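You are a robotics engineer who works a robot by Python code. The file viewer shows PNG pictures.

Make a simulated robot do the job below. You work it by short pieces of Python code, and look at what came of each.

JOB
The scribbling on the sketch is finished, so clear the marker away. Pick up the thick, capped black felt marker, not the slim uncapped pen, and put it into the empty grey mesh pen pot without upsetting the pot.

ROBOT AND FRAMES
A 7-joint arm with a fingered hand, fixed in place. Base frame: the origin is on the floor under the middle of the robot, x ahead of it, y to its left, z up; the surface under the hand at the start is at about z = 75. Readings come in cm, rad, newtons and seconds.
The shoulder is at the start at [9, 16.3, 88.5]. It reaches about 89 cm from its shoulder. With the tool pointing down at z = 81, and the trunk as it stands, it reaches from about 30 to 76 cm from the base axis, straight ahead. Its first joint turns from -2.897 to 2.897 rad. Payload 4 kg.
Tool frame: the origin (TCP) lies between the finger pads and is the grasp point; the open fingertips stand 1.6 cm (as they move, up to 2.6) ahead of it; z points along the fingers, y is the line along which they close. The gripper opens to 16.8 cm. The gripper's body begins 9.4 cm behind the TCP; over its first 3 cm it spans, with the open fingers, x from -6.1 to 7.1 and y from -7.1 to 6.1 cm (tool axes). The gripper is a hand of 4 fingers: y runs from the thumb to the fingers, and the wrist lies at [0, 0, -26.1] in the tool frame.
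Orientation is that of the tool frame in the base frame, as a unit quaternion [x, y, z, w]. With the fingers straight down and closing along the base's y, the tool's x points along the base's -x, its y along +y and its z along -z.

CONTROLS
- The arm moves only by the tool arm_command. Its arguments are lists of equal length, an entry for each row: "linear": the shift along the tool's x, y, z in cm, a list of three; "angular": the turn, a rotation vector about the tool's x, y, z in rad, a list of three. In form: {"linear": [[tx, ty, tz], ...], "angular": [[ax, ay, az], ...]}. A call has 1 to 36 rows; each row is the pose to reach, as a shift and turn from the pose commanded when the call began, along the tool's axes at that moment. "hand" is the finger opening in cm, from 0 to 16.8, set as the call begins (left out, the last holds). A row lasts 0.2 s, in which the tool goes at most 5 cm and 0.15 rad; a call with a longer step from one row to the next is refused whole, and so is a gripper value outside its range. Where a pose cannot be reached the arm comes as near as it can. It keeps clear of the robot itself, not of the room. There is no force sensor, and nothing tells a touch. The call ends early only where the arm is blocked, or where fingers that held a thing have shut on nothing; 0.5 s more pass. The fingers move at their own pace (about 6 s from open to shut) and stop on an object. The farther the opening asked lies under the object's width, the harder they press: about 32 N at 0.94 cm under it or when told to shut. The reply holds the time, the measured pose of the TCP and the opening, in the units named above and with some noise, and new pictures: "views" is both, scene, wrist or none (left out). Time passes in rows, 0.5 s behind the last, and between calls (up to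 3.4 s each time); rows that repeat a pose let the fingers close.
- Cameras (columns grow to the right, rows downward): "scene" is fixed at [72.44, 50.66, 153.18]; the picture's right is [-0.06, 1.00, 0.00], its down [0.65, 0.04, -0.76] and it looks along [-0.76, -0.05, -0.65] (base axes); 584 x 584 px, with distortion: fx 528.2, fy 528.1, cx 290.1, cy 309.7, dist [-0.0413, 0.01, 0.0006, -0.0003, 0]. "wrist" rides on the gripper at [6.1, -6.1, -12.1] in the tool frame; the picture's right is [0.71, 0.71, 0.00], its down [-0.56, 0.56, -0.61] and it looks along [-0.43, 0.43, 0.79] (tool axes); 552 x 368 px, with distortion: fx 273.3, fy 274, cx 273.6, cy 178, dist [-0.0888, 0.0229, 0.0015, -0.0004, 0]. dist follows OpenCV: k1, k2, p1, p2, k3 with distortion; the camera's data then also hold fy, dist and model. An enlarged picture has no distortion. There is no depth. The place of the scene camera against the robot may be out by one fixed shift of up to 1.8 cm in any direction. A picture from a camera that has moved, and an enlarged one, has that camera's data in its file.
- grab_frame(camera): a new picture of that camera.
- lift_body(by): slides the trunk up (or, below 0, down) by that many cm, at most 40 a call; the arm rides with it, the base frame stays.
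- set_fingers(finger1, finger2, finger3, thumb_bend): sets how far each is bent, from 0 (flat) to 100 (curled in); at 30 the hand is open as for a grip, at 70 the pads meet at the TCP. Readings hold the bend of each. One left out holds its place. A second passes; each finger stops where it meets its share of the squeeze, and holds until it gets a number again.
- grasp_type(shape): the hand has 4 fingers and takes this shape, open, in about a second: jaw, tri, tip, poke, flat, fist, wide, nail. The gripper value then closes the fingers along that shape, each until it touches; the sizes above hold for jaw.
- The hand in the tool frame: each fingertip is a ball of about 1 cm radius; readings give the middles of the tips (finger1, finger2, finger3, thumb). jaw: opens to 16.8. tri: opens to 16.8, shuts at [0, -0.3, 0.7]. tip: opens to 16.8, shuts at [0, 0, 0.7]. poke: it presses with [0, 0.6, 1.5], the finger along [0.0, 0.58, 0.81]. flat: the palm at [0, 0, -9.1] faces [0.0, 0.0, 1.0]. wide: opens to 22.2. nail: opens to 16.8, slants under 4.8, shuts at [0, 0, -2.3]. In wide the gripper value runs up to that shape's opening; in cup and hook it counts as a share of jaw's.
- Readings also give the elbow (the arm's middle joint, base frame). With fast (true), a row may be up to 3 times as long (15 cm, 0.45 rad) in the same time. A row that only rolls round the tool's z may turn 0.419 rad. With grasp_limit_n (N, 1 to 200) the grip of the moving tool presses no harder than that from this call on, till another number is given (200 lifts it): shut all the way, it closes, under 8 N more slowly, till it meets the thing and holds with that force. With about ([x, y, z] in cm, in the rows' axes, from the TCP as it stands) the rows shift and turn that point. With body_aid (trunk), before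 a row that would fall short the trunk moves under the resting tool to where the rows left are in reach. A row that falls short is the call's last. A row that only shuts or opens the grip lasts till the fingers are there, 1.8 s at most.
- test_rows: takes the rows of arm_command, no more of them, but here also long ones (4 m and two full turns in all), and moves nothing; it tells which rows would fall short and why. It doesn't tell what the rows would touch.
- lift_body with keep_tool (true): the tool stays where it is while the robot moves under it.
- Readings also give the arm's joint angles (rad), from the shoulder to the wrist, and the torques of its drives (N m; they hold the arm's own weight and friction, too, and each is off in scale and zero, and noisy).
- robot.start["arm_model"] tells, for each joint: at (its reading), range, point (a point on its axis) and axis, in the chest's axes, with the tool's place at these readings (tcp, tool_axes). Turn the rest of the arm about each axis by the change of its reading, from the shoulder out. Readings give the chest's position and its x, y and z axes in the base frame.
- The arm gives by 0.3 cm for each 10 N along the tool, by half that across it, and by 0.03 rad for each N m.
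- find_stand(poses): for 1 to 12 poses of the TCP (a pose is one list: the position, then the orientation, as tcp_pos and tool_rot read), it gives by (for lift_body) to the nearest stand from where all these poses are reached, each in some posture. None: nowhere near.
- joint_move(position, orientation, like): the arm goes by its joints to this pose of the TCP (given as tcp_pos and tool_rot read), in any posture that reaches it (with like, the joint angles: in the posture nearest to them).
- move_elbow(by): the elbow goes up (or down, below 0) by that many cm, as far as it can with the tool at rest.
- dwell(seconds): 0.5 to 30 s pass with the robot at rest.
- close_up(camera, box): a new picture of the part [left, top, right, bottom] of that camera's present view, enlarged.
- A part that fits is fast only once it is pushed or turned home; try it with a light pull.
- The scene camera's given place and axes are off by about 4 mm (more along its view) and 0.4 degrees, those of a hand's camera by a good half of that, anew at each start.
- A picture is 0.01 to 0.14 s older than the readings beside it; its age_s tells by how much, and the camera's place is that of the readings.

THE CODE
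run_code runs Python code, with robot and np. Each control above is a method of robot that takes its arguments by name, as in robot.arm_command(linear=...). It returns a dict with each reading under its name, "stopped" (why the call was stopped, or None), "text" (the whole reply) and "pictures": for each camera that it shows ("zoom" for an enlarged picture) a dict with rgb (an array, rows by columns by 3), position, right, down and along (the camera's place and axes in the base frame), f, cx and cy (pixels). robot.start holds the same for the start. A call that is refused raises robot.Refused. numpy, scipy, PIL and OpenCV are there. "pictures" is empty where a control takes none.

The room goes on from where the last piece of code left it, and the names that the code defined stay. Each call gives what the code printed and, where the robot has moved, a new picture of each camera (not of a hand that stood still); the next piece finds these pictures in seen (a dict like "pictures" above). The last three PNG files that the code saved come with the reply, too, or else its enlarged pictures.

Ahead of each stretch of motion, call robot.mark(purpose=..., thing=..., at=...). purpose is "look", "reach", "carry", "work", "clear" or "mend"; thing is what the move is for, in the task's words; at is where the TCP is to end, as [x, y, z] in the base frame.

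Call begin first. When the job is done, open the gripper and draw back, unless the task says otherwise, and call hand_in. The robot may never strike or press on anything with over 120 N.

Request:
begin()

```text
The code runs in /workdir/runs/start0.
time: 0.0
tcp_pos: [6.4, 42.02, 111.9]
tool_rot: [0.0, 1.0, 0.0, 0.0]
gripper_width: 16.78
shape: jaw
bend: [30.0, 30.0, 30.0, 30.0]
fingertips: [[9.36, 0.06, 0.64], [0.06, 9.25, 0.72], [-9.31, 0.02, 0.72], [0.04, -9.24, 0.66]]
joint angles: [-1.388, -0.288, -0.086, 1.23, 0.0, 1.997, 0.105]
joint torques: [0.44, 0.15, -6.39, -6.09, 0.03, -0.02, -0.01]
elbow: [8.89, 17.73, 123.12]
trunk travel left (down, up): [-44.8, 14.2]
chest position: [0.08, -0.01, 96.32]
chest axes: [[1.0, 0.0, 0.0], [0.0, 1.0, -0.0002], [0.0, 0.0002, 1.0]]
at 0 s; pictures: scene, wrist
```

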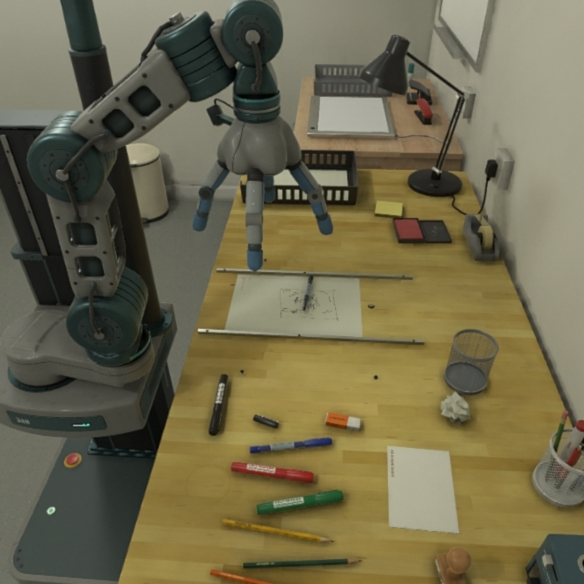

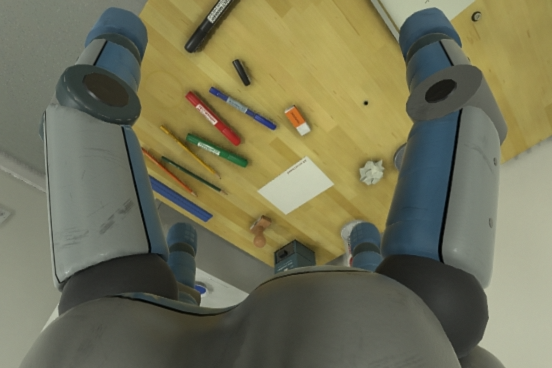

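```python
import json
from PIL import Image
st=robot.start
print({k:v for k,v in st.items() if k not in('pictures','text')})
for c,p in st['pictures'].items():
    print(c,{k:v for k,v in p.items() if k!='rgb'})
z1=robot.close_up(camera='scene',box=[180,360,280,460])
z2=robot.close_up(camera='scene',box=[420,315,520,415])
z3=robot.close_up(camera='wrist',box=[160,0,280,80])
for z in (z1,z2,z3):
    print({k:v for k,v in z['pictures']['zoom'].items() if k!='rgb'}, z['pictures']['zoom']['rgb'].shape)
```

```text
{'stopped': None, 'time': 0.0, 'tcp_pos': [6.4, 42.02, 111.9], 'tool_rot': [0.0, 1.0, 0.0, 0.0], 'gripper_width': 16.78, 'shape': 'jaw', 'bend': [30.0, 30.0, 30.0, 30.0], 'fingertips': [[9.36, 0.06, 0.64], [0.06, 9.25, 0.72], [-9.31, 0.02, 0.72], [0.04, -9.24, 0.66]], 'joint angles': [-1.388, -0.288, -0.086, 1.23, 0.0, 1.997, 0.105], 'joint torques': [0.44, 0.15, -6.39, -6.09, 0.03, -0.02, -0.01], 'elbow': [8.89, 17.73, 123.12], 'trunk travel left (down, up)': [-44.8, 14.2], 'chest position': [0.08, -0.01, 96.32], 'chest axes': [[1.0, 0.0, 0.0], [0.0, 1.0, -0.0002], [0.0, 0.0002, 1.0]], 'arm_model': {'at': [-1.38684, -0.2878, -0.08482, 1.23028, 0.0, 1.99613, 0.10402], 'range': [[-2.86234, 2.86234], [-2.35619, 2.35619], [-1.46608, 2.05949], [0.03491, 2.56563], [-1.46608, 1.46608], [-2.00713, 2.00713], [-3.00197, 3.00197]], 'point': [[6.0, -0.02, -15.97], [9.04, 16.3, -7.97], [9.04, 16.3, 0.01], [8.9, 17.65, 26.45], [7.06, 35.33, 38.45], [6.35, 42.12, 41.54], [6.35, 42.12, 34.54]], 'axis': [[0.0, 0.0002, -1.0], [0.0, 0.0002, -1.0], [-0.9946, -0.1037, 0.0], [-0.9946, -0.1037, 0.0], [-0.0428, 0.4105, -0.9108], [-0.9946, -0.1037, 0.0], [0.0, 0.0002, -1.0]], 'slides': [False, False, False, False, False, False, False], 'tcp': [6.35, 42.12, 15.47], 'tool_axes': [[-1.0, 0.0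, 0.0], [0.0, 1.0, 0.0002], [0.0, 0.0002, -1.0]]}}
scene {'position': array([ 72.44,  50.66, 153.18]), 'right': array([-0.0638,  0.998 ,  0.    ]), 'down': array([ 0.6457,  0.0413, -0.7625]), 'along': array([-0.7609, -0.0487, -0.647 ]), 'f': 528.2, 'cx': 290.1, 'cy': 309.7, 'fy': 528.1, 'dist': array([-0.0413,  0.01  ,  0.0006, -0.0003,  0.    ]), 'model': 'radial', 'age_s': 0.035}
wrist {'position': array([  0.15,  36.06, 123.97]), 'right': array([-7.070e-01,  7.072e-01,  3.000e-04]), 'down': array([0.5581, 0.5576, 0.6143]), 'along': array([ 0.4343,  0.4345, -0.789 ]), 'f': 273.3, 'cx': 273.6, 'cy': 178.0, 'fy': 274.0, 'dist': array([-0.0888,  0.0229,  0.0015, -0.0004,  0.    ]), 'model': 'radial', 'age_s': 0.053}
{'position': array([ 72.44,  50.66, 153.18]), 'right': array([-0.0638,  0.998 ,  0.    ]), 'down': array([ 0.6457,  0.0413, -0.7625]), 'along': array([-0.7609, -0.0487, -0.647 ]), 'f': 3065.6, 'cx': 642.1, 'cy': -292.3, 'age_s': 0.035} (584, 584, 3)
{'position': array([ 72.44,  50.66, 153.18]), 'right': array([-0.0638,  0.998 ,  0.    ]), 'down': array([ 0.6457,  0.0413, -0.7625]), 'along': array([-0.7609, -0.0487, -0.647 ]), 'f': 3028.6, 'cx': -746.9, 'cy': -27.8, 'age_s': 0.035} (584, 584, 3)
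{'position': array([  0.15,  36.06, 123.97]), 'right': array([-7.070e-01,  7.072e-01,  3.000e-04]), 'down': array([0.5581, 0.5576, 0.6143]), 'along': array([ 0.4343,  0.4345, -0.789 ]), 'f': 1153.7, 'cx': 514.0, 'cy': 790.3, 'age_s': 0.053} (372, 552, 3)
at 0 s; pictures: 002_zoom.png, 003_zoom.png, 004_zoom.png
```

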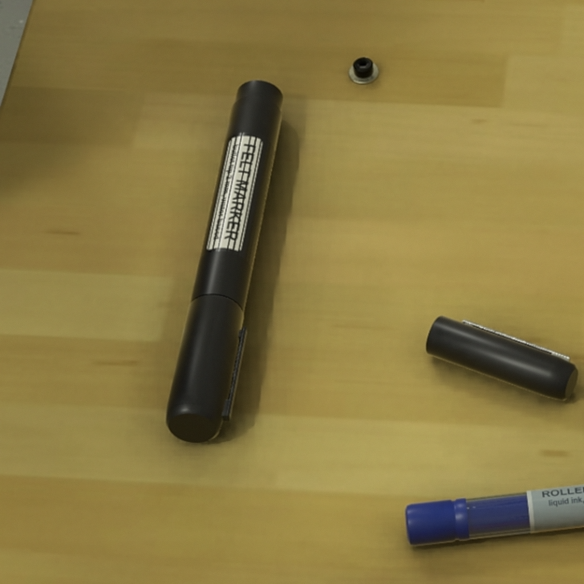

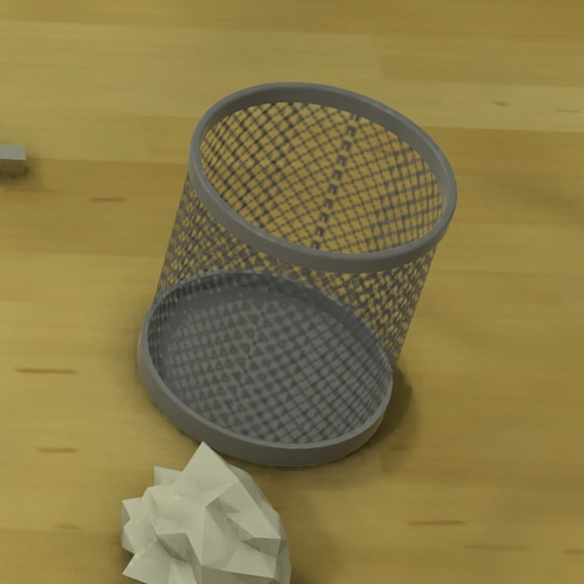

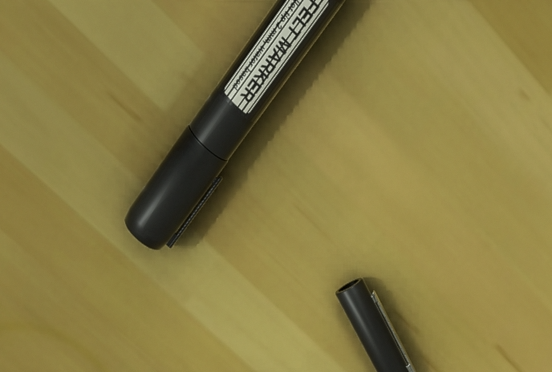

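```python
import cv2
from scipy.spatial.transform import Rotation as R
np.set_printoptions(precision=3,suppress=True)
def ray(p,u,v):
    if 'dist' in p and p.get('dist') is not None:
        K=np.array([[p['f'],0,p['cx']],[0,p.get('fy',p['f']),p['cy']],[0,0,1]])
        x,y=cv2.undistortPoints(np.array([[[u,v]]],float),K,np.array(p['dist']))[0,0]
    else:
        x=(u-p['cx'])/p['f']; y=(v-p['cy'])/p['f']
    d=np.array(p['along'])+x*np.array(p['right'])+y*np.array(p['down'])
    return np.array(p['position'],float),d/np.linalg.norm(d)
def onz(p,u,v,z,sh=np.zeros(3)):
    o,d=ray(p,u,v);o=o+sh
    return o+d*(z-o[2])/d[2]
def proj(p,X,sh=np.zeros(3)):
    X=np.atleast_2d(np.array(X,float))-np.array(p['position'])-sh
    c=np.stack([X@p['right'],X@p['down'],X@p['along']],1)
    K=np.array([[p['f'],0,p['cx']],[0,p.get('fy',p['f']),p['cy']],[0,0,1]])
    d=np.array(p['dist']) if 'dist' in p else np.zeros(5)
    return cv2.projectPoints(c,np.zeros(3),np.zeros(3),K,d)[0][:,0]
def tri(rs):
    A=np.zeros((3,3));b=np.zeros(3)
    for o,d in rs:
        M=np.eye(3)-np.outer(d,d);A+=M;b+=M@o
    X=np.linalg.solve(A,b)
    return X,[np.linalg.norm(np.cross(X-o,d)) for o,d in rs]
Z1,Z2,Z3=[z['pictures']['zoom'] for z in (z1,z2,z3)]
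S0=st['pictures']['scene'];W0=st['pictures']['wrist']
print('marker ends',onz(Z1,260,93,76),onz(Z1,194,422,76))
print('wrist cap end',onz(Z3,143,233,76))
print('cap joint',onz(Z1,217,296,77),onz(Z3,207,146,77),tri([ray(Z1,217,296),ray(Z3,207,146)]))
print('pot base',onz(Z2,265,375,75))
z4=robot.close_up(camera='scene',box=[180,130,350,300]);Z4=z4['pictures']['zoom']
z5=robot.close_up(camera='scene',box=[230,350,470,590-6]);Z5=z5['pictures']['zoom']
z6=robot.close_up(camera='wrist',box=[160,50,400,220]);Z6=z6['pictures']['zoom']
```

```text
marker ends [ 2.641 33.215 76.   ] [16.181 33.35  76.   ]
wrist cap end [17.47  33.309 76.   ]
cap joint [12.122 33.456 77.   ] [13.042 33.36  77.   ] (array([12.792, 33.525, 77.834]), [np.float64(0.1184764707464245), np.float64(0.1184764707464089)])
pot base [-0.3   80.979 75.   ]
at 0 s; pictures: 005_zoom.png, 006_zoom.png, 007_zoom.png
```

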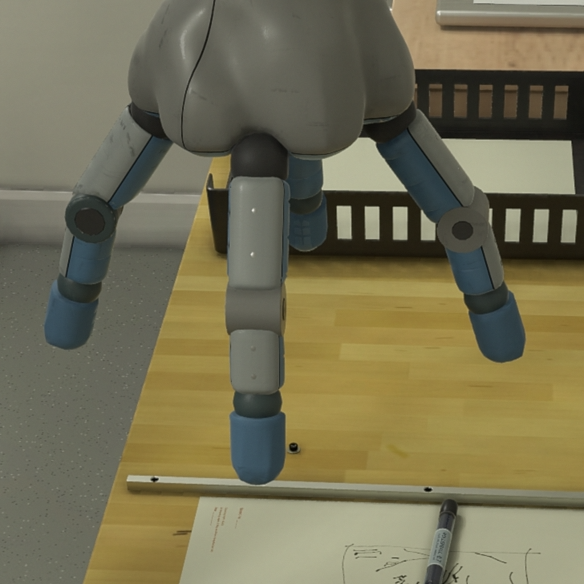

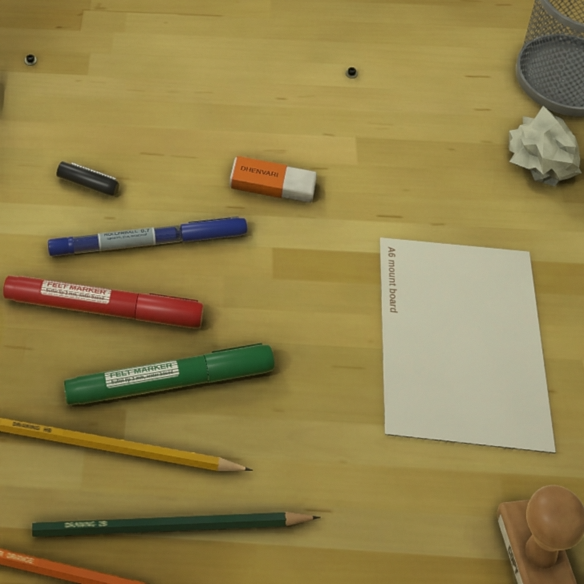

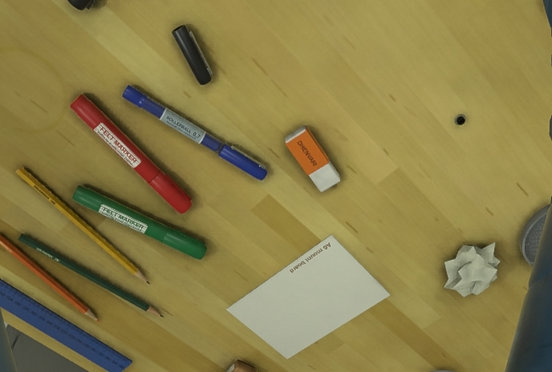

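```python
from scipy.optimize import least_squares
Rt=R.from_quat(st['tool_rot']);tips=Rt.apply(st['fingertips'])+st['tcp_pos']
print(tips,proj(Z4,tips))
pairs=[((380,238),(331,235)),((529,251),(389,295)),((555,452),(288,358)),((386,434),(227,310)),((252,469),(150,284)),((320,517),(163,316)),((352,72),(460,120))]
for a,b in pairs:
    print(tri([ray(Z5,*a),ray(Z6,*b)]),onz(Z5,*a,75.2),onz(Z6,*b,75.2))
im=Z4['rgb'].copy()
for u,v in proj(Z4,tips): cv2.circle(im,(int(u),int(v)),24,(255,0,0),1)
Image.fromarray(im).resize((1168,1168),Image.LANCZOS).save('a.png')
```

```text
[[ -2.96  42.08 111.26]
 [  6.34  51.27 111.18]
 [ 15.71  42.04 111.18]
 [  6.36  32.78 111.24]] [[298.452 254.893]
 [490.18  369.791]
 [251.224 490.68 ]
 [ 64.632 354.148]]
(array([17.425, 63.629, 76.096]), [np.float64(0.4281240999646498), np.float64(0.428124099964664)]) [16.531 64.185 75.2  ] [17.827 63.672 75.2  ]
(array([18.023, 73.995, 76.122]), [np.float64(0.5797205480708261), np.float64(0.5797205480708353)]) [16.964 74.832 75.2  ] [18.462 74.027 75.2  ]
(array([32.475, 73.404, 75.731]), [np.float64(0.4442067436012357), np.float64(0.44420674360125456)]) [31.955 73.994 75.2  ] [32.851 73.291 75.2  ]
(array([31.968, 63.001, 75.91 ]), [np.float64(0.32546945119725956), np.float64(0.3254694511972699)]) [31.446 63.428 75.2  ] [32.469 63.044 75.2  ]
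(array([34.847, 54.589, 76.202]), [np.float64(0.2463127118466956), np.float64(0.24631271184670003)]) [34.272 54.88  75.2  ] [35.607 54.721 75.2  ]
(array([37.491, 58.572, 76.032]), [np.float64(0.35679050937777457), np.float64(0.3567905093777844)]) [36.981 59.004 75.2  ] [38.174 58.585 75.2  ]
(array([ 1.764, 62.475, 76.343]), [np.float64(0.5142507144660378), np.float64(0.5142507144660408)]) [ 0.326 63.123 75.2  ] [ 1.969 62.544 75.2  ]
at 0 s; pictures: a.png
```

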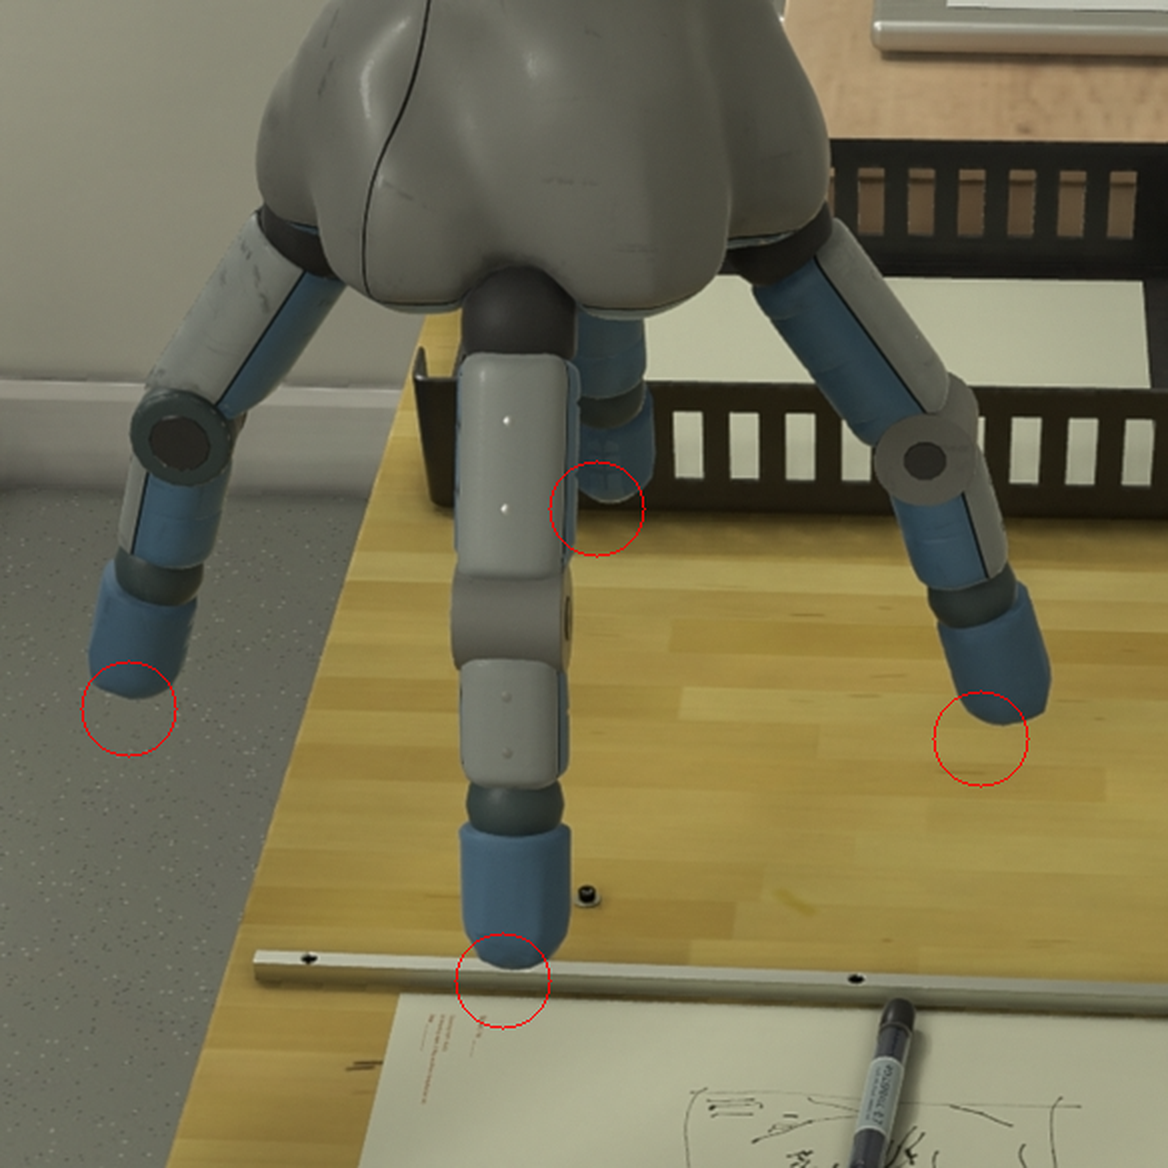

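```python
def adj(p,t,r):
    q=dict(p);Q=R.from_rotvec(r)
    q['position']=np.array(p['position'])+t
    for k in('right','down','along'): q[k]=Q.apply(np.array(p[k]))
    return q
tipobs=np.array([(613,460),(1003,677),(516,917),(137,653)])/2
hs=[0.12,0.12,0.12,0.12,0.35,0.35,0.3]
def res(x):
    ts,rs,tw,rw,zt=x[:3],x[3:6],x[6:9],x[9:12],x[12]
    r=list(((proj(adj(Z4,ts,rs),tips)-tipobs)/3).ravel())
    for (a,b),h in zip(pairs,hs):
        r+=list((onz(adj(Z5,ts,rs),*a,zt+h)-onz(adj(Z6,tw,rw),*b,zt+h))[:2]/0.12)
    r+=list((onz(adj(Z1,ts,rs),194,422,zt+1)-onz(adj(Z3,tw,rw),143,233,zt+1))[:2]/0.4)
    r+=list(ts/1.0)+list(rs/0.005)+list(tw/0.2)+list(rw/0.004)+[(zt-75)/0.5]
    return np.array(r)
s=least_squares(res,np.r_[np.zeros(12),75]);print(s.x,s.fun,np.sqrt(np.diag(np.linalg.inv(s.jac.T@s.jac))))
ts,rs=s.x[:3],s.x[3:6];zt=s.x[12]
A=lambda p:adj(p,ts,rs)
print('marker ends',onz(A(Z1),260,95,zt+0.9),onz(A(Z1),194,424,zt+1))
print('widths',np.linalg.norm(onz(A(Z1),227,140,zt+.9)-onz(A(Z1),274,147,zt+.9)),np.linalg.norm(onz(A(Z1),188,310,zt+.9)-onz(A(Z1),242,318,zt+.9)))
print('pot base',onz(A(Z2),265,375,zt))
top=np.array([(298,83),(250,88),(210,110),(190,150),(205,195),(250,235),(300,254),(350,259),(400,250),(440,228),(456,190),(440,145),(400,112),(350,90)])
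bot=np.array([(138,365),(150,400),(180,430),(240,460),(290,467),(340,459),(375,435),(391,400)])
def r2(x):
    c=x[:2]
    return [np.linalg.norm(onz(A(Z2),*p,zt+x[2])[:2]-c)-x[3] for p in top]+[np.linalg.norm(onz(A(Z2),*p,zt)[:2]-c)-x[4] for p in bot]
s2=least_squares(r2,[0,81,10,4.5,4.2]);print(s2.x,s2.fun)
im=Z2['rgb'].copy();th=np.linspace(0,6.283,80)
for h,rr in((s2.x[2],s2.x[3]),(0,s2.x[4])):
    for u,v in proj(A(Z2),np.c_[s2.x[0]+rr*np.cos(th),s2.x[1]+rr*np.sin(th),0*th+zt+h]): cv2.circle(im,(int(round(u)),int(round(v))),1,(255,0,0),-1)
Image.fromarray(im).save('a.png')
z7=robot.close_up(camera='scene',box=[0,240,300,540])
Image.fromarray(z7['pictures']['zoom']['rgb']).save('b.png')
print('edge',[onz(A(S0),*p,zt) for p in [(119,583),(175,400),(207,295)]])
print('wall edge',[onz(A(S0),*p,zt) for p in [(560,415),(520,305),(465,172)]])
```

```text
[ 0.23  -0.095 -1.36  -0.003  0.     0.002 -0.022 -0.057  0.021 -0.
  0.    -0.001 75.171] [-0.283 -0.864 -0.682  0.583  0.192  0.459  0.544 -0.321 -0.053 -0.352
 -1.854  0.48   0.976  0.135  0.094 -0.94  -0.473 -0.868  0.315  0.823
  0.837  0.535  0.31   0.051  0.23  -0.095 -1.36  -0.616  0.032  0.351
 -0.109 -0.286  0.105 -0.035  0.073 -0.292  0.341] [0.425 0.298 0.389 0.004 0.004 0.003 0.187 0.161 0.168 0.003 0.003 0.003
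 0.314]
marker ends [ 4.214 33.089 76.071] [17.572 33.267 76.171]
widths 1.5990601268941242 1.73673613187234
pot base [ 1.363 79.898 75.171]
[ 1.184 79.747  9.496  4.084  4.204] [-0.045 -0.055 -0.077  0.023  0.113  0.167  0.072 -0.074 -0.198 -0.12
 -0.025  0.101  0.065  0.054 -0.149 -0.005  0.006  0.037  0.014  0.017
  0.008  0.073]
edge [array([43.282, 24.281, 75.171]), array([ 9.92 , 24.595, 75.171]), array([-21.593,  24.774,  75.171])]
wall edge [array([ 9.149, 95.686, 75.171]), array([-22.439,  96.645,  75.171]), array([-90.564,  96.916,  75.171])]
at 0 s; pictures: a.png, b.png
```

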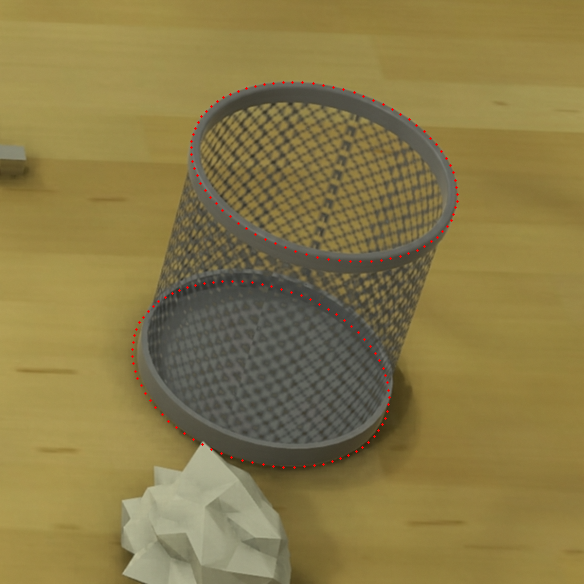

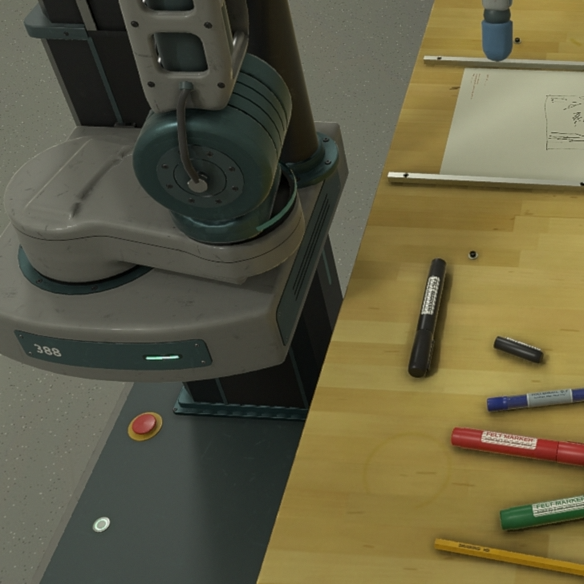

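```python
from scipy.spatial.transform import Slerp
cmdP=np.array(st['tcp_pos']);cmdR=R.from_quat(st['tool_rot'])
def rows(Ps,Rs):
    return dict(linear=[cmdR.inv().apply(p-cmdP).tolist() for p in Ps],angular=[(cmdR.inv()*r).as_rotvec().tolist() for r in Rs])
def ease(n):
    t=np.arange(1,n+1)/n;return t*t*(3-2*t)
def line(P,Rr,n,P0=None,R0=None):
    P0=cmdP if P0 is None else P0;R0=cmdR if R0 is None else R0
    sl=Slerp([0,1],R.concatenate([R0,Rr]));e=ease(n)
    return [P0+(np.array(P)-P0)*k for k in e],[sl(k) for k in e]
def go(Ps,Rs,**kw):
    global cmdP,cmdR,last
    last=robot.arm_command(**rows(Ps,Rs),**kw)
    print(last['text'])
    if last['stopped']: print('STOPPED',last['stopped'])
    cmdP=np.array(Ps[-1]);cmdR=Rs[-1]
    return last
def orient(z,up):
    z=np.array(z,float);z/=np.linalg.norm(z);up=np.array(up,float);up-=z*(up@z);up/=np.linalg.norm(up)
    sdir=np.cross(z,up)
    return R.from_matrix(np.c_[(up+sdir)/2**.5,(sdir-up)/2**.5,z])
Rg=orient([0,0,-1],[-1,-0.013,0])
print(Rg.apply([1,-1,0]),(cmdR.inv()*Rg).as_rotvec())
Ps,Rs=line([7.6,33.15,84],Rg,18)
P2,R2=line([7.6,33.15,77.2],Rg,6,Ps[-1],Rg)
print(robot.test_rows(**rows(Ps+P2,Rs+R2))['text'])
a=np.radians(20);hd=np.array([-0.12,0.993,0])
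Rp=orient(hd*np.cos(a)+[0,0,-np.sin(a)],[0,0,1])
print(robot.find_stand(poses=[[7.6,33.15,77.2,*Rg.as_quat()],[1.2,80,87,*Rp.as_quat()],[1.2,80,99,*Rp.as_quat()]]))
def onx(p,u,v,x):
    o,d=ray(p,u,v);return o+d*(x-o[0])/d[0]
for (u,v),x in [((295,235),6.4),((178,438),7.6),((160,570),6.4),((137,653),6.4),((785,235),6.4),((924,460),7.6),((970,590),6.4),((1003,677),6.4)]:
    print(cmdR.inv().apply(onx(A(Z4),u/2,v/2,x)-cmdP))
print('screw',onz(A(Z1),363,72,zt),'cap',onz(A(Z1),432,335,zt+.6))
```

```text
[-1.414 -0.018  0.   ] [0.    0.    0.772]
every row is in reach
fingertips at the last pose, as now bent (base frame): [[0.9, 39.8, 76.5], [14.0, 39.9, 76.5], [14.2, 26.8, 76.5], [1.1, 26.6, 76.5]]
{'stopped': None, 'text': 'by: 0.0', 'by': 0.0, 'pictures': {}}
[-0.    -5.037 -8.996]
[-1.2   -7.564 -5.12 ]
[-0.    -8.583 -1.368]
[-0.    -9.313  0.686]
[-0.     4.662 -9.26 ]
[-1.2   7.53 -5.11]
[-0.     8.554 -1.486]
[-0.     9.329  0.594]
screw [ 2.139 36.202 75.171] cap [13.51  39.932 75.771]
at 0 s; pictures: scene, wrist
```

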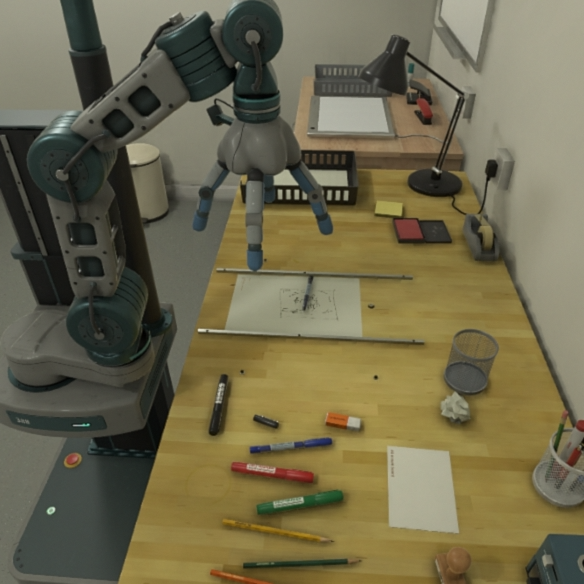

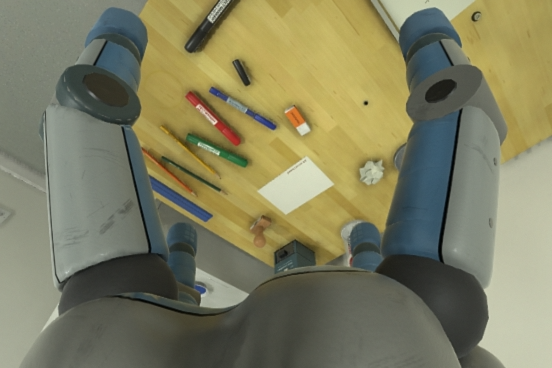

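```python
robot.mark(purpose='reach',thing='thick capped black felt marker',at=[7.6,33.15,77.4])
Ps,Rs=line([7.6,33.15,83],Rg,18)
r1=go(Ps,Rs,hand=5.6,views='both')
```

```text
time: 4.0
tcp_pos: [7.5, 33.28, 83.06]
tool_rot: [0.375, 0.927, -0.001, 0.002]
gripper_width: 5.49
shape: jaw
bend: [57.0, 57.0, 57.0, 57.0]
fingertips: [[3.7, 0.01, 0.68], [-0.03, 3.66, 0.76], [-3.68, 0.01, 0.72], [-0.11, -3.78, 0.67]]
joint angles: [-1.1, -0.792, -0.377, 2.538, 0.005, 0.984, 1.086]
joint torques: [0.45, 0.07, -2.84, -6.66, -0.07, -0.14, 0.02]
elbow: [15.42, 8.83, 122.35]
joints allow a turn about the tool's z of: [1.92, -4.189]
trunk travel left (down, up): [-44.8, 14.2]
chest position: [0.08, -0.02, 96.27]
chest axes: [[1.0, 0.0, 0.0], [0.0, 1.0, -0.0001], [0.0, 0.0001, 1.0]]
at 4 s; pictures: scene, wrist
```

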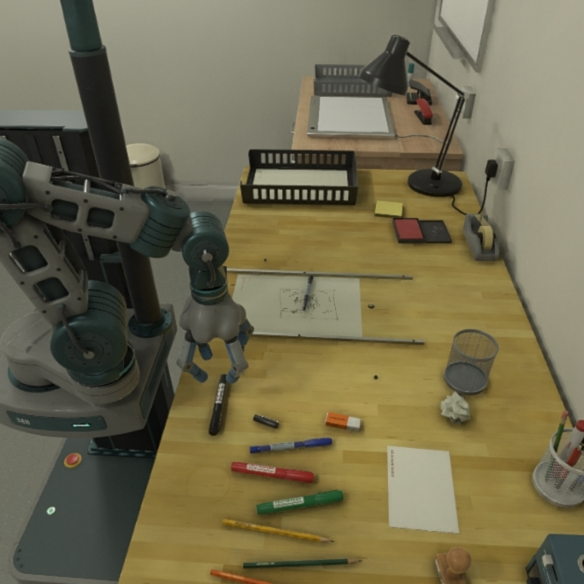

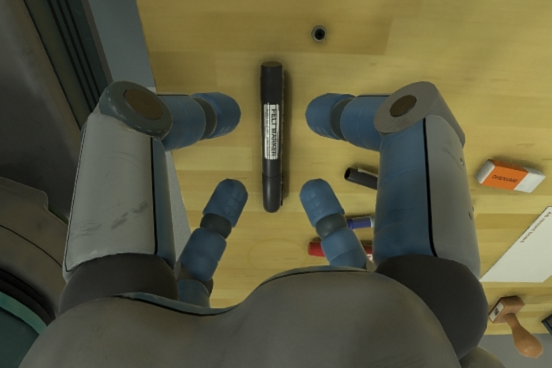

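```python
W1=r1['pictures']['wrist']
Y1=robot.close_up(camera='wrist',box=[130,20,430,220])['pictures']['zoom']
Y2=robot.close_up(camera='scene',box=[165,325,285,445])['pictures']['zoom']
Y3=robot.close_up(camera='wrist',box=[215,135,335,220])['pictures']['zoom']
Y4=robot.close_up(camera='wrist',box=[430,150,552,300])['pictures']['zoom']
Image.fromarray(Y1['rgb']).resize((Y1['rgb'].shape[1]*2,Y1['rgb'].shape[0]*2),Image.LANCZOS).save('a.png')
Image.fromarray(Y2['rgb']).resize((1168,1168),Image.LANCZOS).save('b.png')
print(Y1['rgb'].shape,Y3['rgb'].shape,Y4['rgb'].shape)
cv=np.zeros((600,1200,3),np.uint8);cv[:Y3['rgb'].shape[0],:Y3['rgb'].shape[1]]=Y3['rgb'];cv[:Y4['rgb'].shape[0],600:600+Y4['rgb'].shape[1]]=Y4['rgb']
Image.fromarray(cv).save('c.png')
```

```text
(372, 552, 3) (372, 552, 3) (372, 552, 3)
at 4 s; pictures: a.png, b.png, c.png
```

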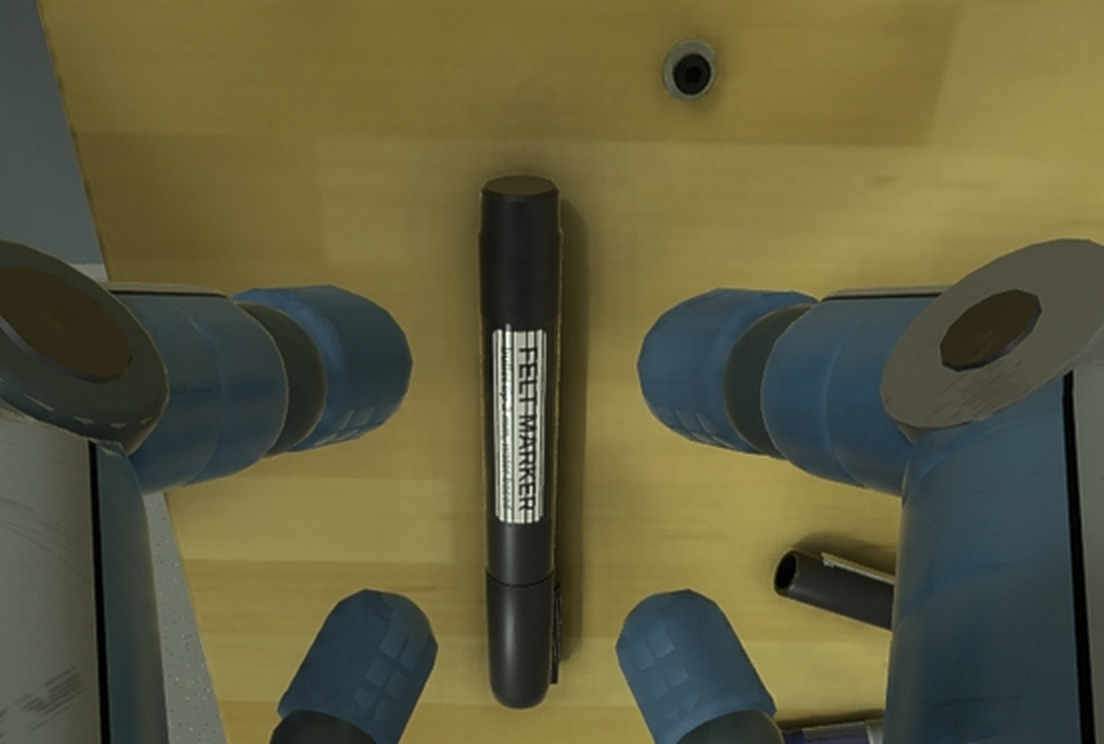

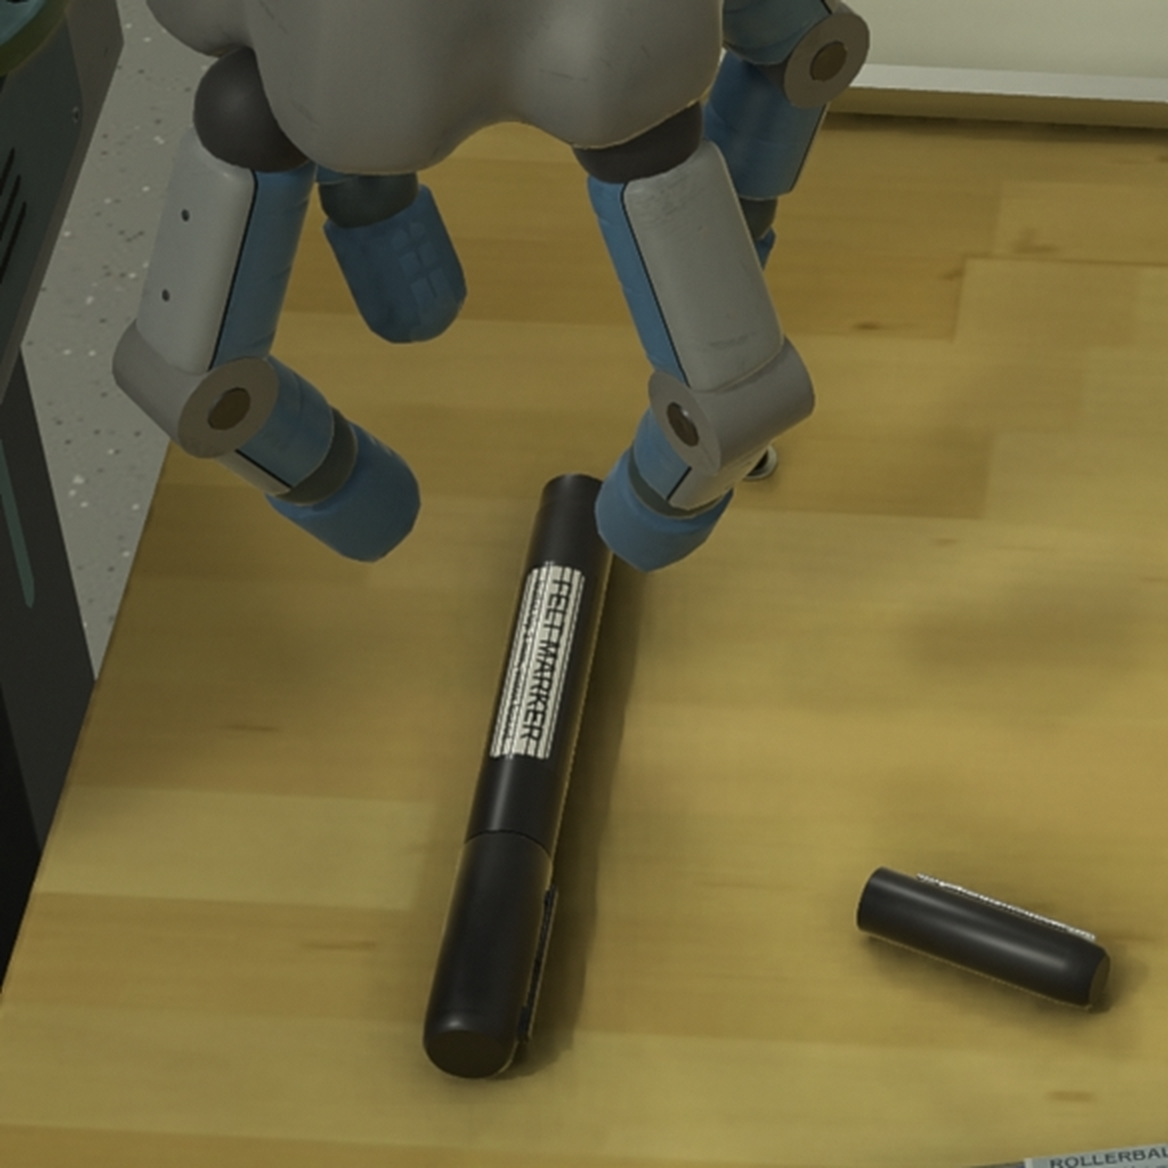

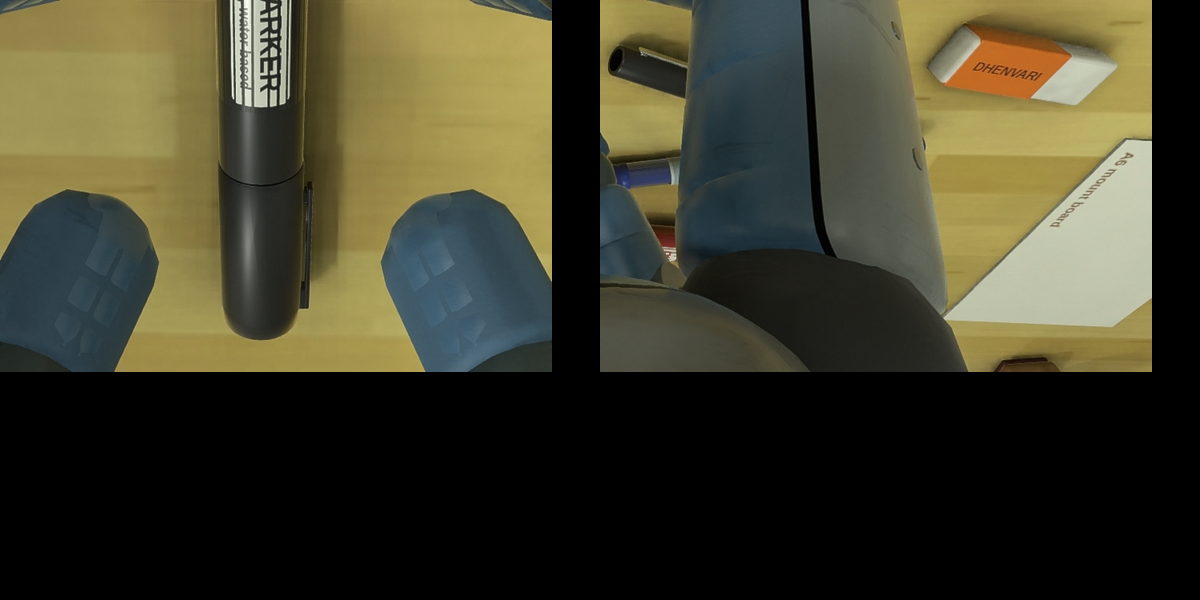

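```python
for a_,b_,c_ in [((525,139),(331,235),(380,238)),((346,319),(227,310),(386,434)),((514,326),(288,358),(555,452))]:
    print('card',tri([ray(Y4,*a_),ray(Z6,*b_)]),tri([ray(Y4,*a_),ray(A(Z5),*c_)]))
for a_,b_,c_ in [((236,105),(224,93),(246,376.5)),((288,104),(247,114),(274.5,379))]:
    print('label',tri([ray(Y3,*a_),ray(Z3,*b_)]),tri([ray(Y3,*a_),ray(A(Y2),*c_)]))
print('plank',tri([ray(Y1,464,73),ray(A(Y2),490,259)]))
print('washer',tri([ray(Y1,344.5,35),ray(A(Z1),363.5,72)]))
t1=R.from_quat(r1['tool_rot']).apply(r1['fingertips'])+r1['tcp_pos']
print(proj(A(Y2),t1)*2,proj(Y1,t1)*2)
for zz in (75.9,76.1):
    print(onz(Y1,260,92.5,zz),onz(Y3,261,168,zz),onz(Y3,260,315,zz), np.linalg.norm(onz(Y1,239,120,zz)-onz(Y1,282,120,zz)))
```

```text
card (array([17.894, 63.742, 75.059]), [np.float64(0.018156065667575935), np.float64(0.018156065667568253)]) (array([17.752, 63.502, 75.224]), [np.float64(0.012993930755812315), np.float64(0.012993930755813536)])
card (array([32.418, 63.008, 75.272]), [np.float64(0.005233486860212807), np.float64(0.0052334868602103)]) (array([32.363, 62.859, 75.294]), [np.float64(0.08833677491468074), np.float64(0.08833677491466689)])
card (array([32.758, 73.139, 75.374]), [np.float64(0.030378944394185415), np.float64(0.030378944394205423)]) (array([32.887, 73.178, 75.305]), [np.float64(0.049831877656323596), np.float64(0.049831877656302453)])
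label (array([11.371, 32.711, 76.61 ]), [np.float64(0.07303343676478159), np.float64(0.07303343676476672)]) (array([11.303, 32.638, 76.728]), [np.float64(0.0033706423791322235), np.float64(0.003370642379128775)])
label (array([11.32 , 33.684, 76.619]), [np.float64(0.06858426369027931), np.float64(0.06858426369026946)]) (array([11.3  , 33.661, 76.655]), [np.float64(0.04665893337671164), np.float64(0.04665893337671765)])
plank (array([ 3.342, 41.015, 75.098]), [np.float64(0.027066395063883444), np.float64(0.027066395063891364)])
washer (array([ 2.079, 36.19 , 75.099]), [np.float64(0.01653121273105408), np.float64(0.016531212731052805)])
[[690.333 304.57 ]
 [651.037 511.04 ]
 [369.965 499.167]
 [409.506 294.779]] [[709.608 376.114]
 [671.532 641.363]
 [385.587 642.905]
 [342.237 377.346]]
[ 3.989 33.021 75.9  ] [13.401 33.128 75.9  ] [17.552 33.156 75.9  ] 1.7260728163061607
[ 3.934 33.022 76.1  ] [13.249 33.128 76.1  ] [17.358 33.156 76.1  ] 1.7082230457135381
at 4 s; pictures: none, as the robot has not moved
```

```python
robot.mark(purpose='reach',thing='thick capped black felt marker',at=[7.35,33.07,76.75])
Ps,Rs=line([7.4,32.98,76.72],Rg,6)
r2=go(Ps,Rs,views='both')
Y5=robot.close_up(camera='scene',box=[170,340,280,450])['pictures']['zoom']
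Y6=robot.close_up(camera='wrist',box=[130,40,430,260])['pictures']['zoom']
```

```text
time: 5.7
tcp_pos: [7.44, 33.1, 76.86]
tool_rot: [0.375, 0.927, -0.001, 0.002]
gripper_width: 5.49
shape: jaw
bend: [57.0, 57.0, 57.0, 57.0]
fingertips: [[3.7, 0.01, 0.68], [-0.03, 3.66, 0.76], [-3.68, 0.01, 0.72], [-0.11, -3.78, 0.67]]
joint angles: [-0.897, -1.096, -0.087, 2.546, 0.002, 0.684, 1.189]
joint torques: [0.6, 0.3, -5.6, -4.8, -0.14, -0.08, -0.04]
elbow: [15.8, 14.41, 122.85]
joints allow a turn about the tool's z of: [1.745, -4.189]
trunk travel left (down, up): [-44.8, 14.2]
chest position: [0.08, -0.01, 96.28]
chest axes: [[1.0, 0.0, 0.0], [0.0, 1.0, -0.0002], [0.0, 0.0002, 1.0]]
at 6 s; pictures: scene, wrist, 019_zoom.png, 020_zoom.png
```

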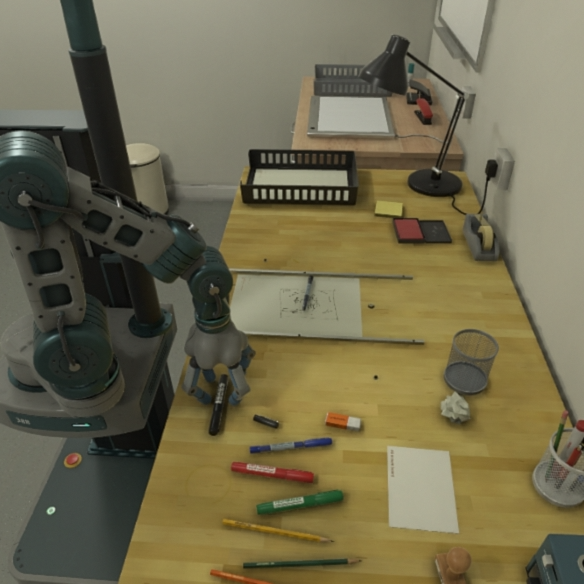

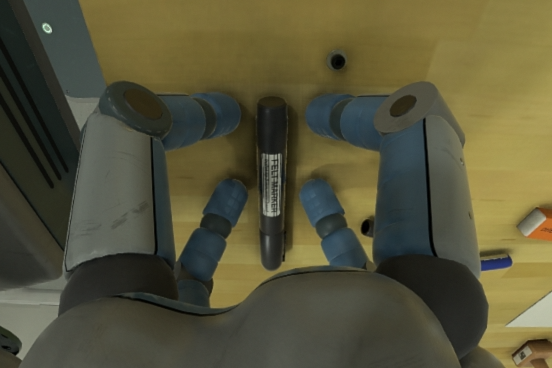

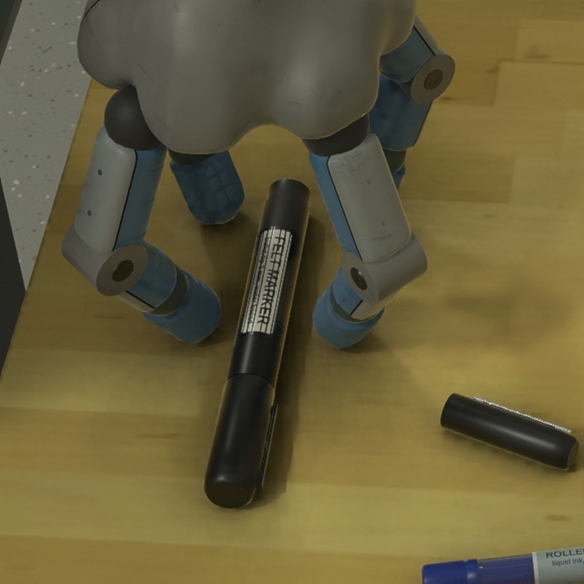

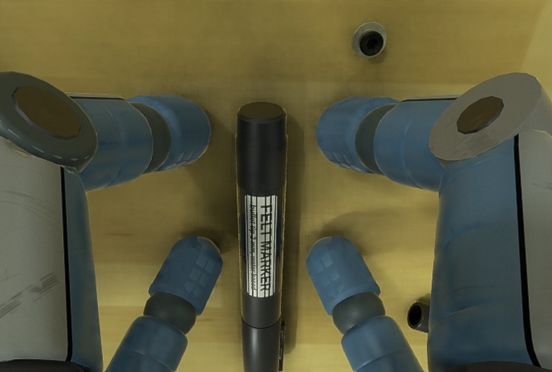

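```python
print(tri([ray(Y1,344.5,35),ray(Y6,369.5,40)]))
print(tri([ray(Y1,260,92.5),ray(Y6,261,110)]))
print(tri([ray(Y3,236,105),ray(Y6,246,296)]),tri([ray(Y3,288,104),ray(Y6,276,296)]))
print(tri([ray(A(Z1),363.5,72),ray(Y6,369.5,40)]))
```

```text
(array([ 2.221, 36.27 , 74.36 ]), [np.float64(0.022242035498909282), np.float64(0.022242035498918736)])
(array([ 4.12 , 32.968, 75.419]), [np.float64(0.05085869509851113), np.float64(0.05085869509852998)])
(array([11.511, 32.522, 76.41 ]), [np.float64(0.1109352495174514), np.float64(0.11093524951745466)]) (array([11.468, 33.619, 76.423]), [np.float64(0.002455261847233814), np.float64(0.002455261847232847)])
(array([ 2.048, 36.148, 75.047]), [np.float64(0.05220574477923213), np.float64(0.05220574477923116)])
at 6 s; pictures: none, as the robot has not moved
```

```python
P=cmdP+[-0.05,-0.03,-0.2]
robot.mark(purpose='reach',thing='thick capped black felt marker',at=[7.39,33.07,76.65])
r3=go([P]*5,[Rg]*5,hand=0,grasp_limit_n=8,views='both')
Y5=robot.close_up(camera='scene',box=[170,340,280,450])['pictures']['zoom']
Y7=robot.close_up(camera='wrist',box=[130,70,430,280])['pictures']['zoom']
```

```text
time: 7.3
tcp_pos: [7.44, 33.11, 76.82]
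tool_rot: [0.378, 0.926, 0.001, 0.002]
gripper_width: 2.75
shape: jaw
bend: [64.0, 63.0, 64.0, 63.0]
fingertips: [[2.28, 0.0, 0.62], [-0.06, 2.39, 0.66], [-2.22, 0.01, 0.74], [0.03, -2.17, 0.52]]
joint angles: [-0.899, -1.096, -0.087, 2.548, 0.005, 0.682, 1.197]
joint torques: [-0.38, -0.19, -4.15, -3.82, -0.27, -0.3, -0.01]
elbow: [15.8, 14.41, 122.85]
joints allow a turn about the tool's z of: [1.745, -4.189]
trunk travel left (down, up): [-44.8, 14.2]
chest position: [0.08, -0.03, 96.27]
chest axes: [[1.0, -0.0001, 0.0], [0.0001, 1.0, 0.0001], [0.0, -0.0001, 1.0]]
at 7 s; pictures: scene, wrist, 023_zoom.png, 024_zoom.png
```

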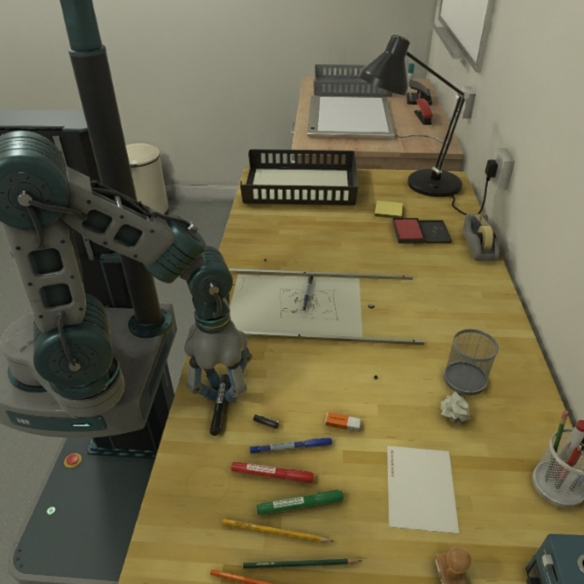

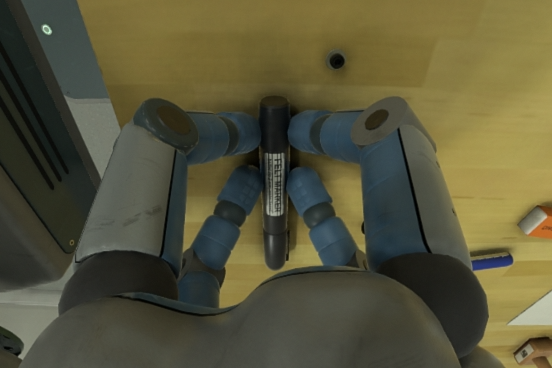

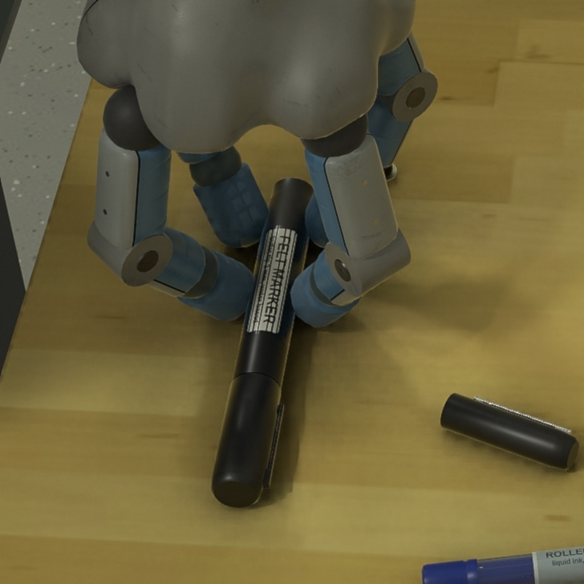

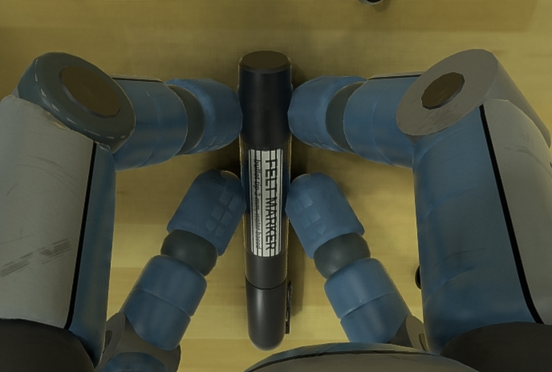

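```python
robot.mark(purpose='carry',thing='thick capped black felt marker',at=[1.2,80,86.5])
e=ease(8);Ps=[cmdP+np.array([0,2.0*k**3,8*k]) for k in e]
r4=go(Ps,[Rg]*8,views='both')
Y8=robot.close_up(camera='scene',box=[165,320,275,430])['pictures']['zoom']
Y9=robot.close_up(camera='wrist',box=[130,70,430,280])['pictures']['zoom']
```

```text
time: 9.4
tcp_pos: [7.3, 35.14, 84.59]
tool_rot: [0.377, 0.926, 0.0, 0.0]
gripper_width: 2.44
shape: jaw
bend: [70.0, 70.0, 71.0, 65.0]
fingertips: [[1.24, 0.04, 0.16], [0.0, 1.25, 0.15], [-1.05, -0.05, 0.19], [0.04, -1.55, 0.26]]
joint angles: [-0.728, -1.278, -0.12, 2.257, 0.002, 1.007, 1.204]
joint torques: [0.05, -0.21, -6.75, -6.27, 0.1, -0.03, 0.04]
elbow: [18.42, 11.12, 122.91]
joints allow a turn about the tool's z of: [1.745, -4.189]
trunk travel left (down, up): [-44.8, 14.2]
chest position: [0.08, -0.02, 96.31]
chest axes: [[1.0, 0.0, 0.0], [0.0, 1.0, -0.0001], [0.0, 0.0001, 1.0]]
at 9 s; pictures: scene, wrist, 027_zoom.png, 028_zoom.png
```

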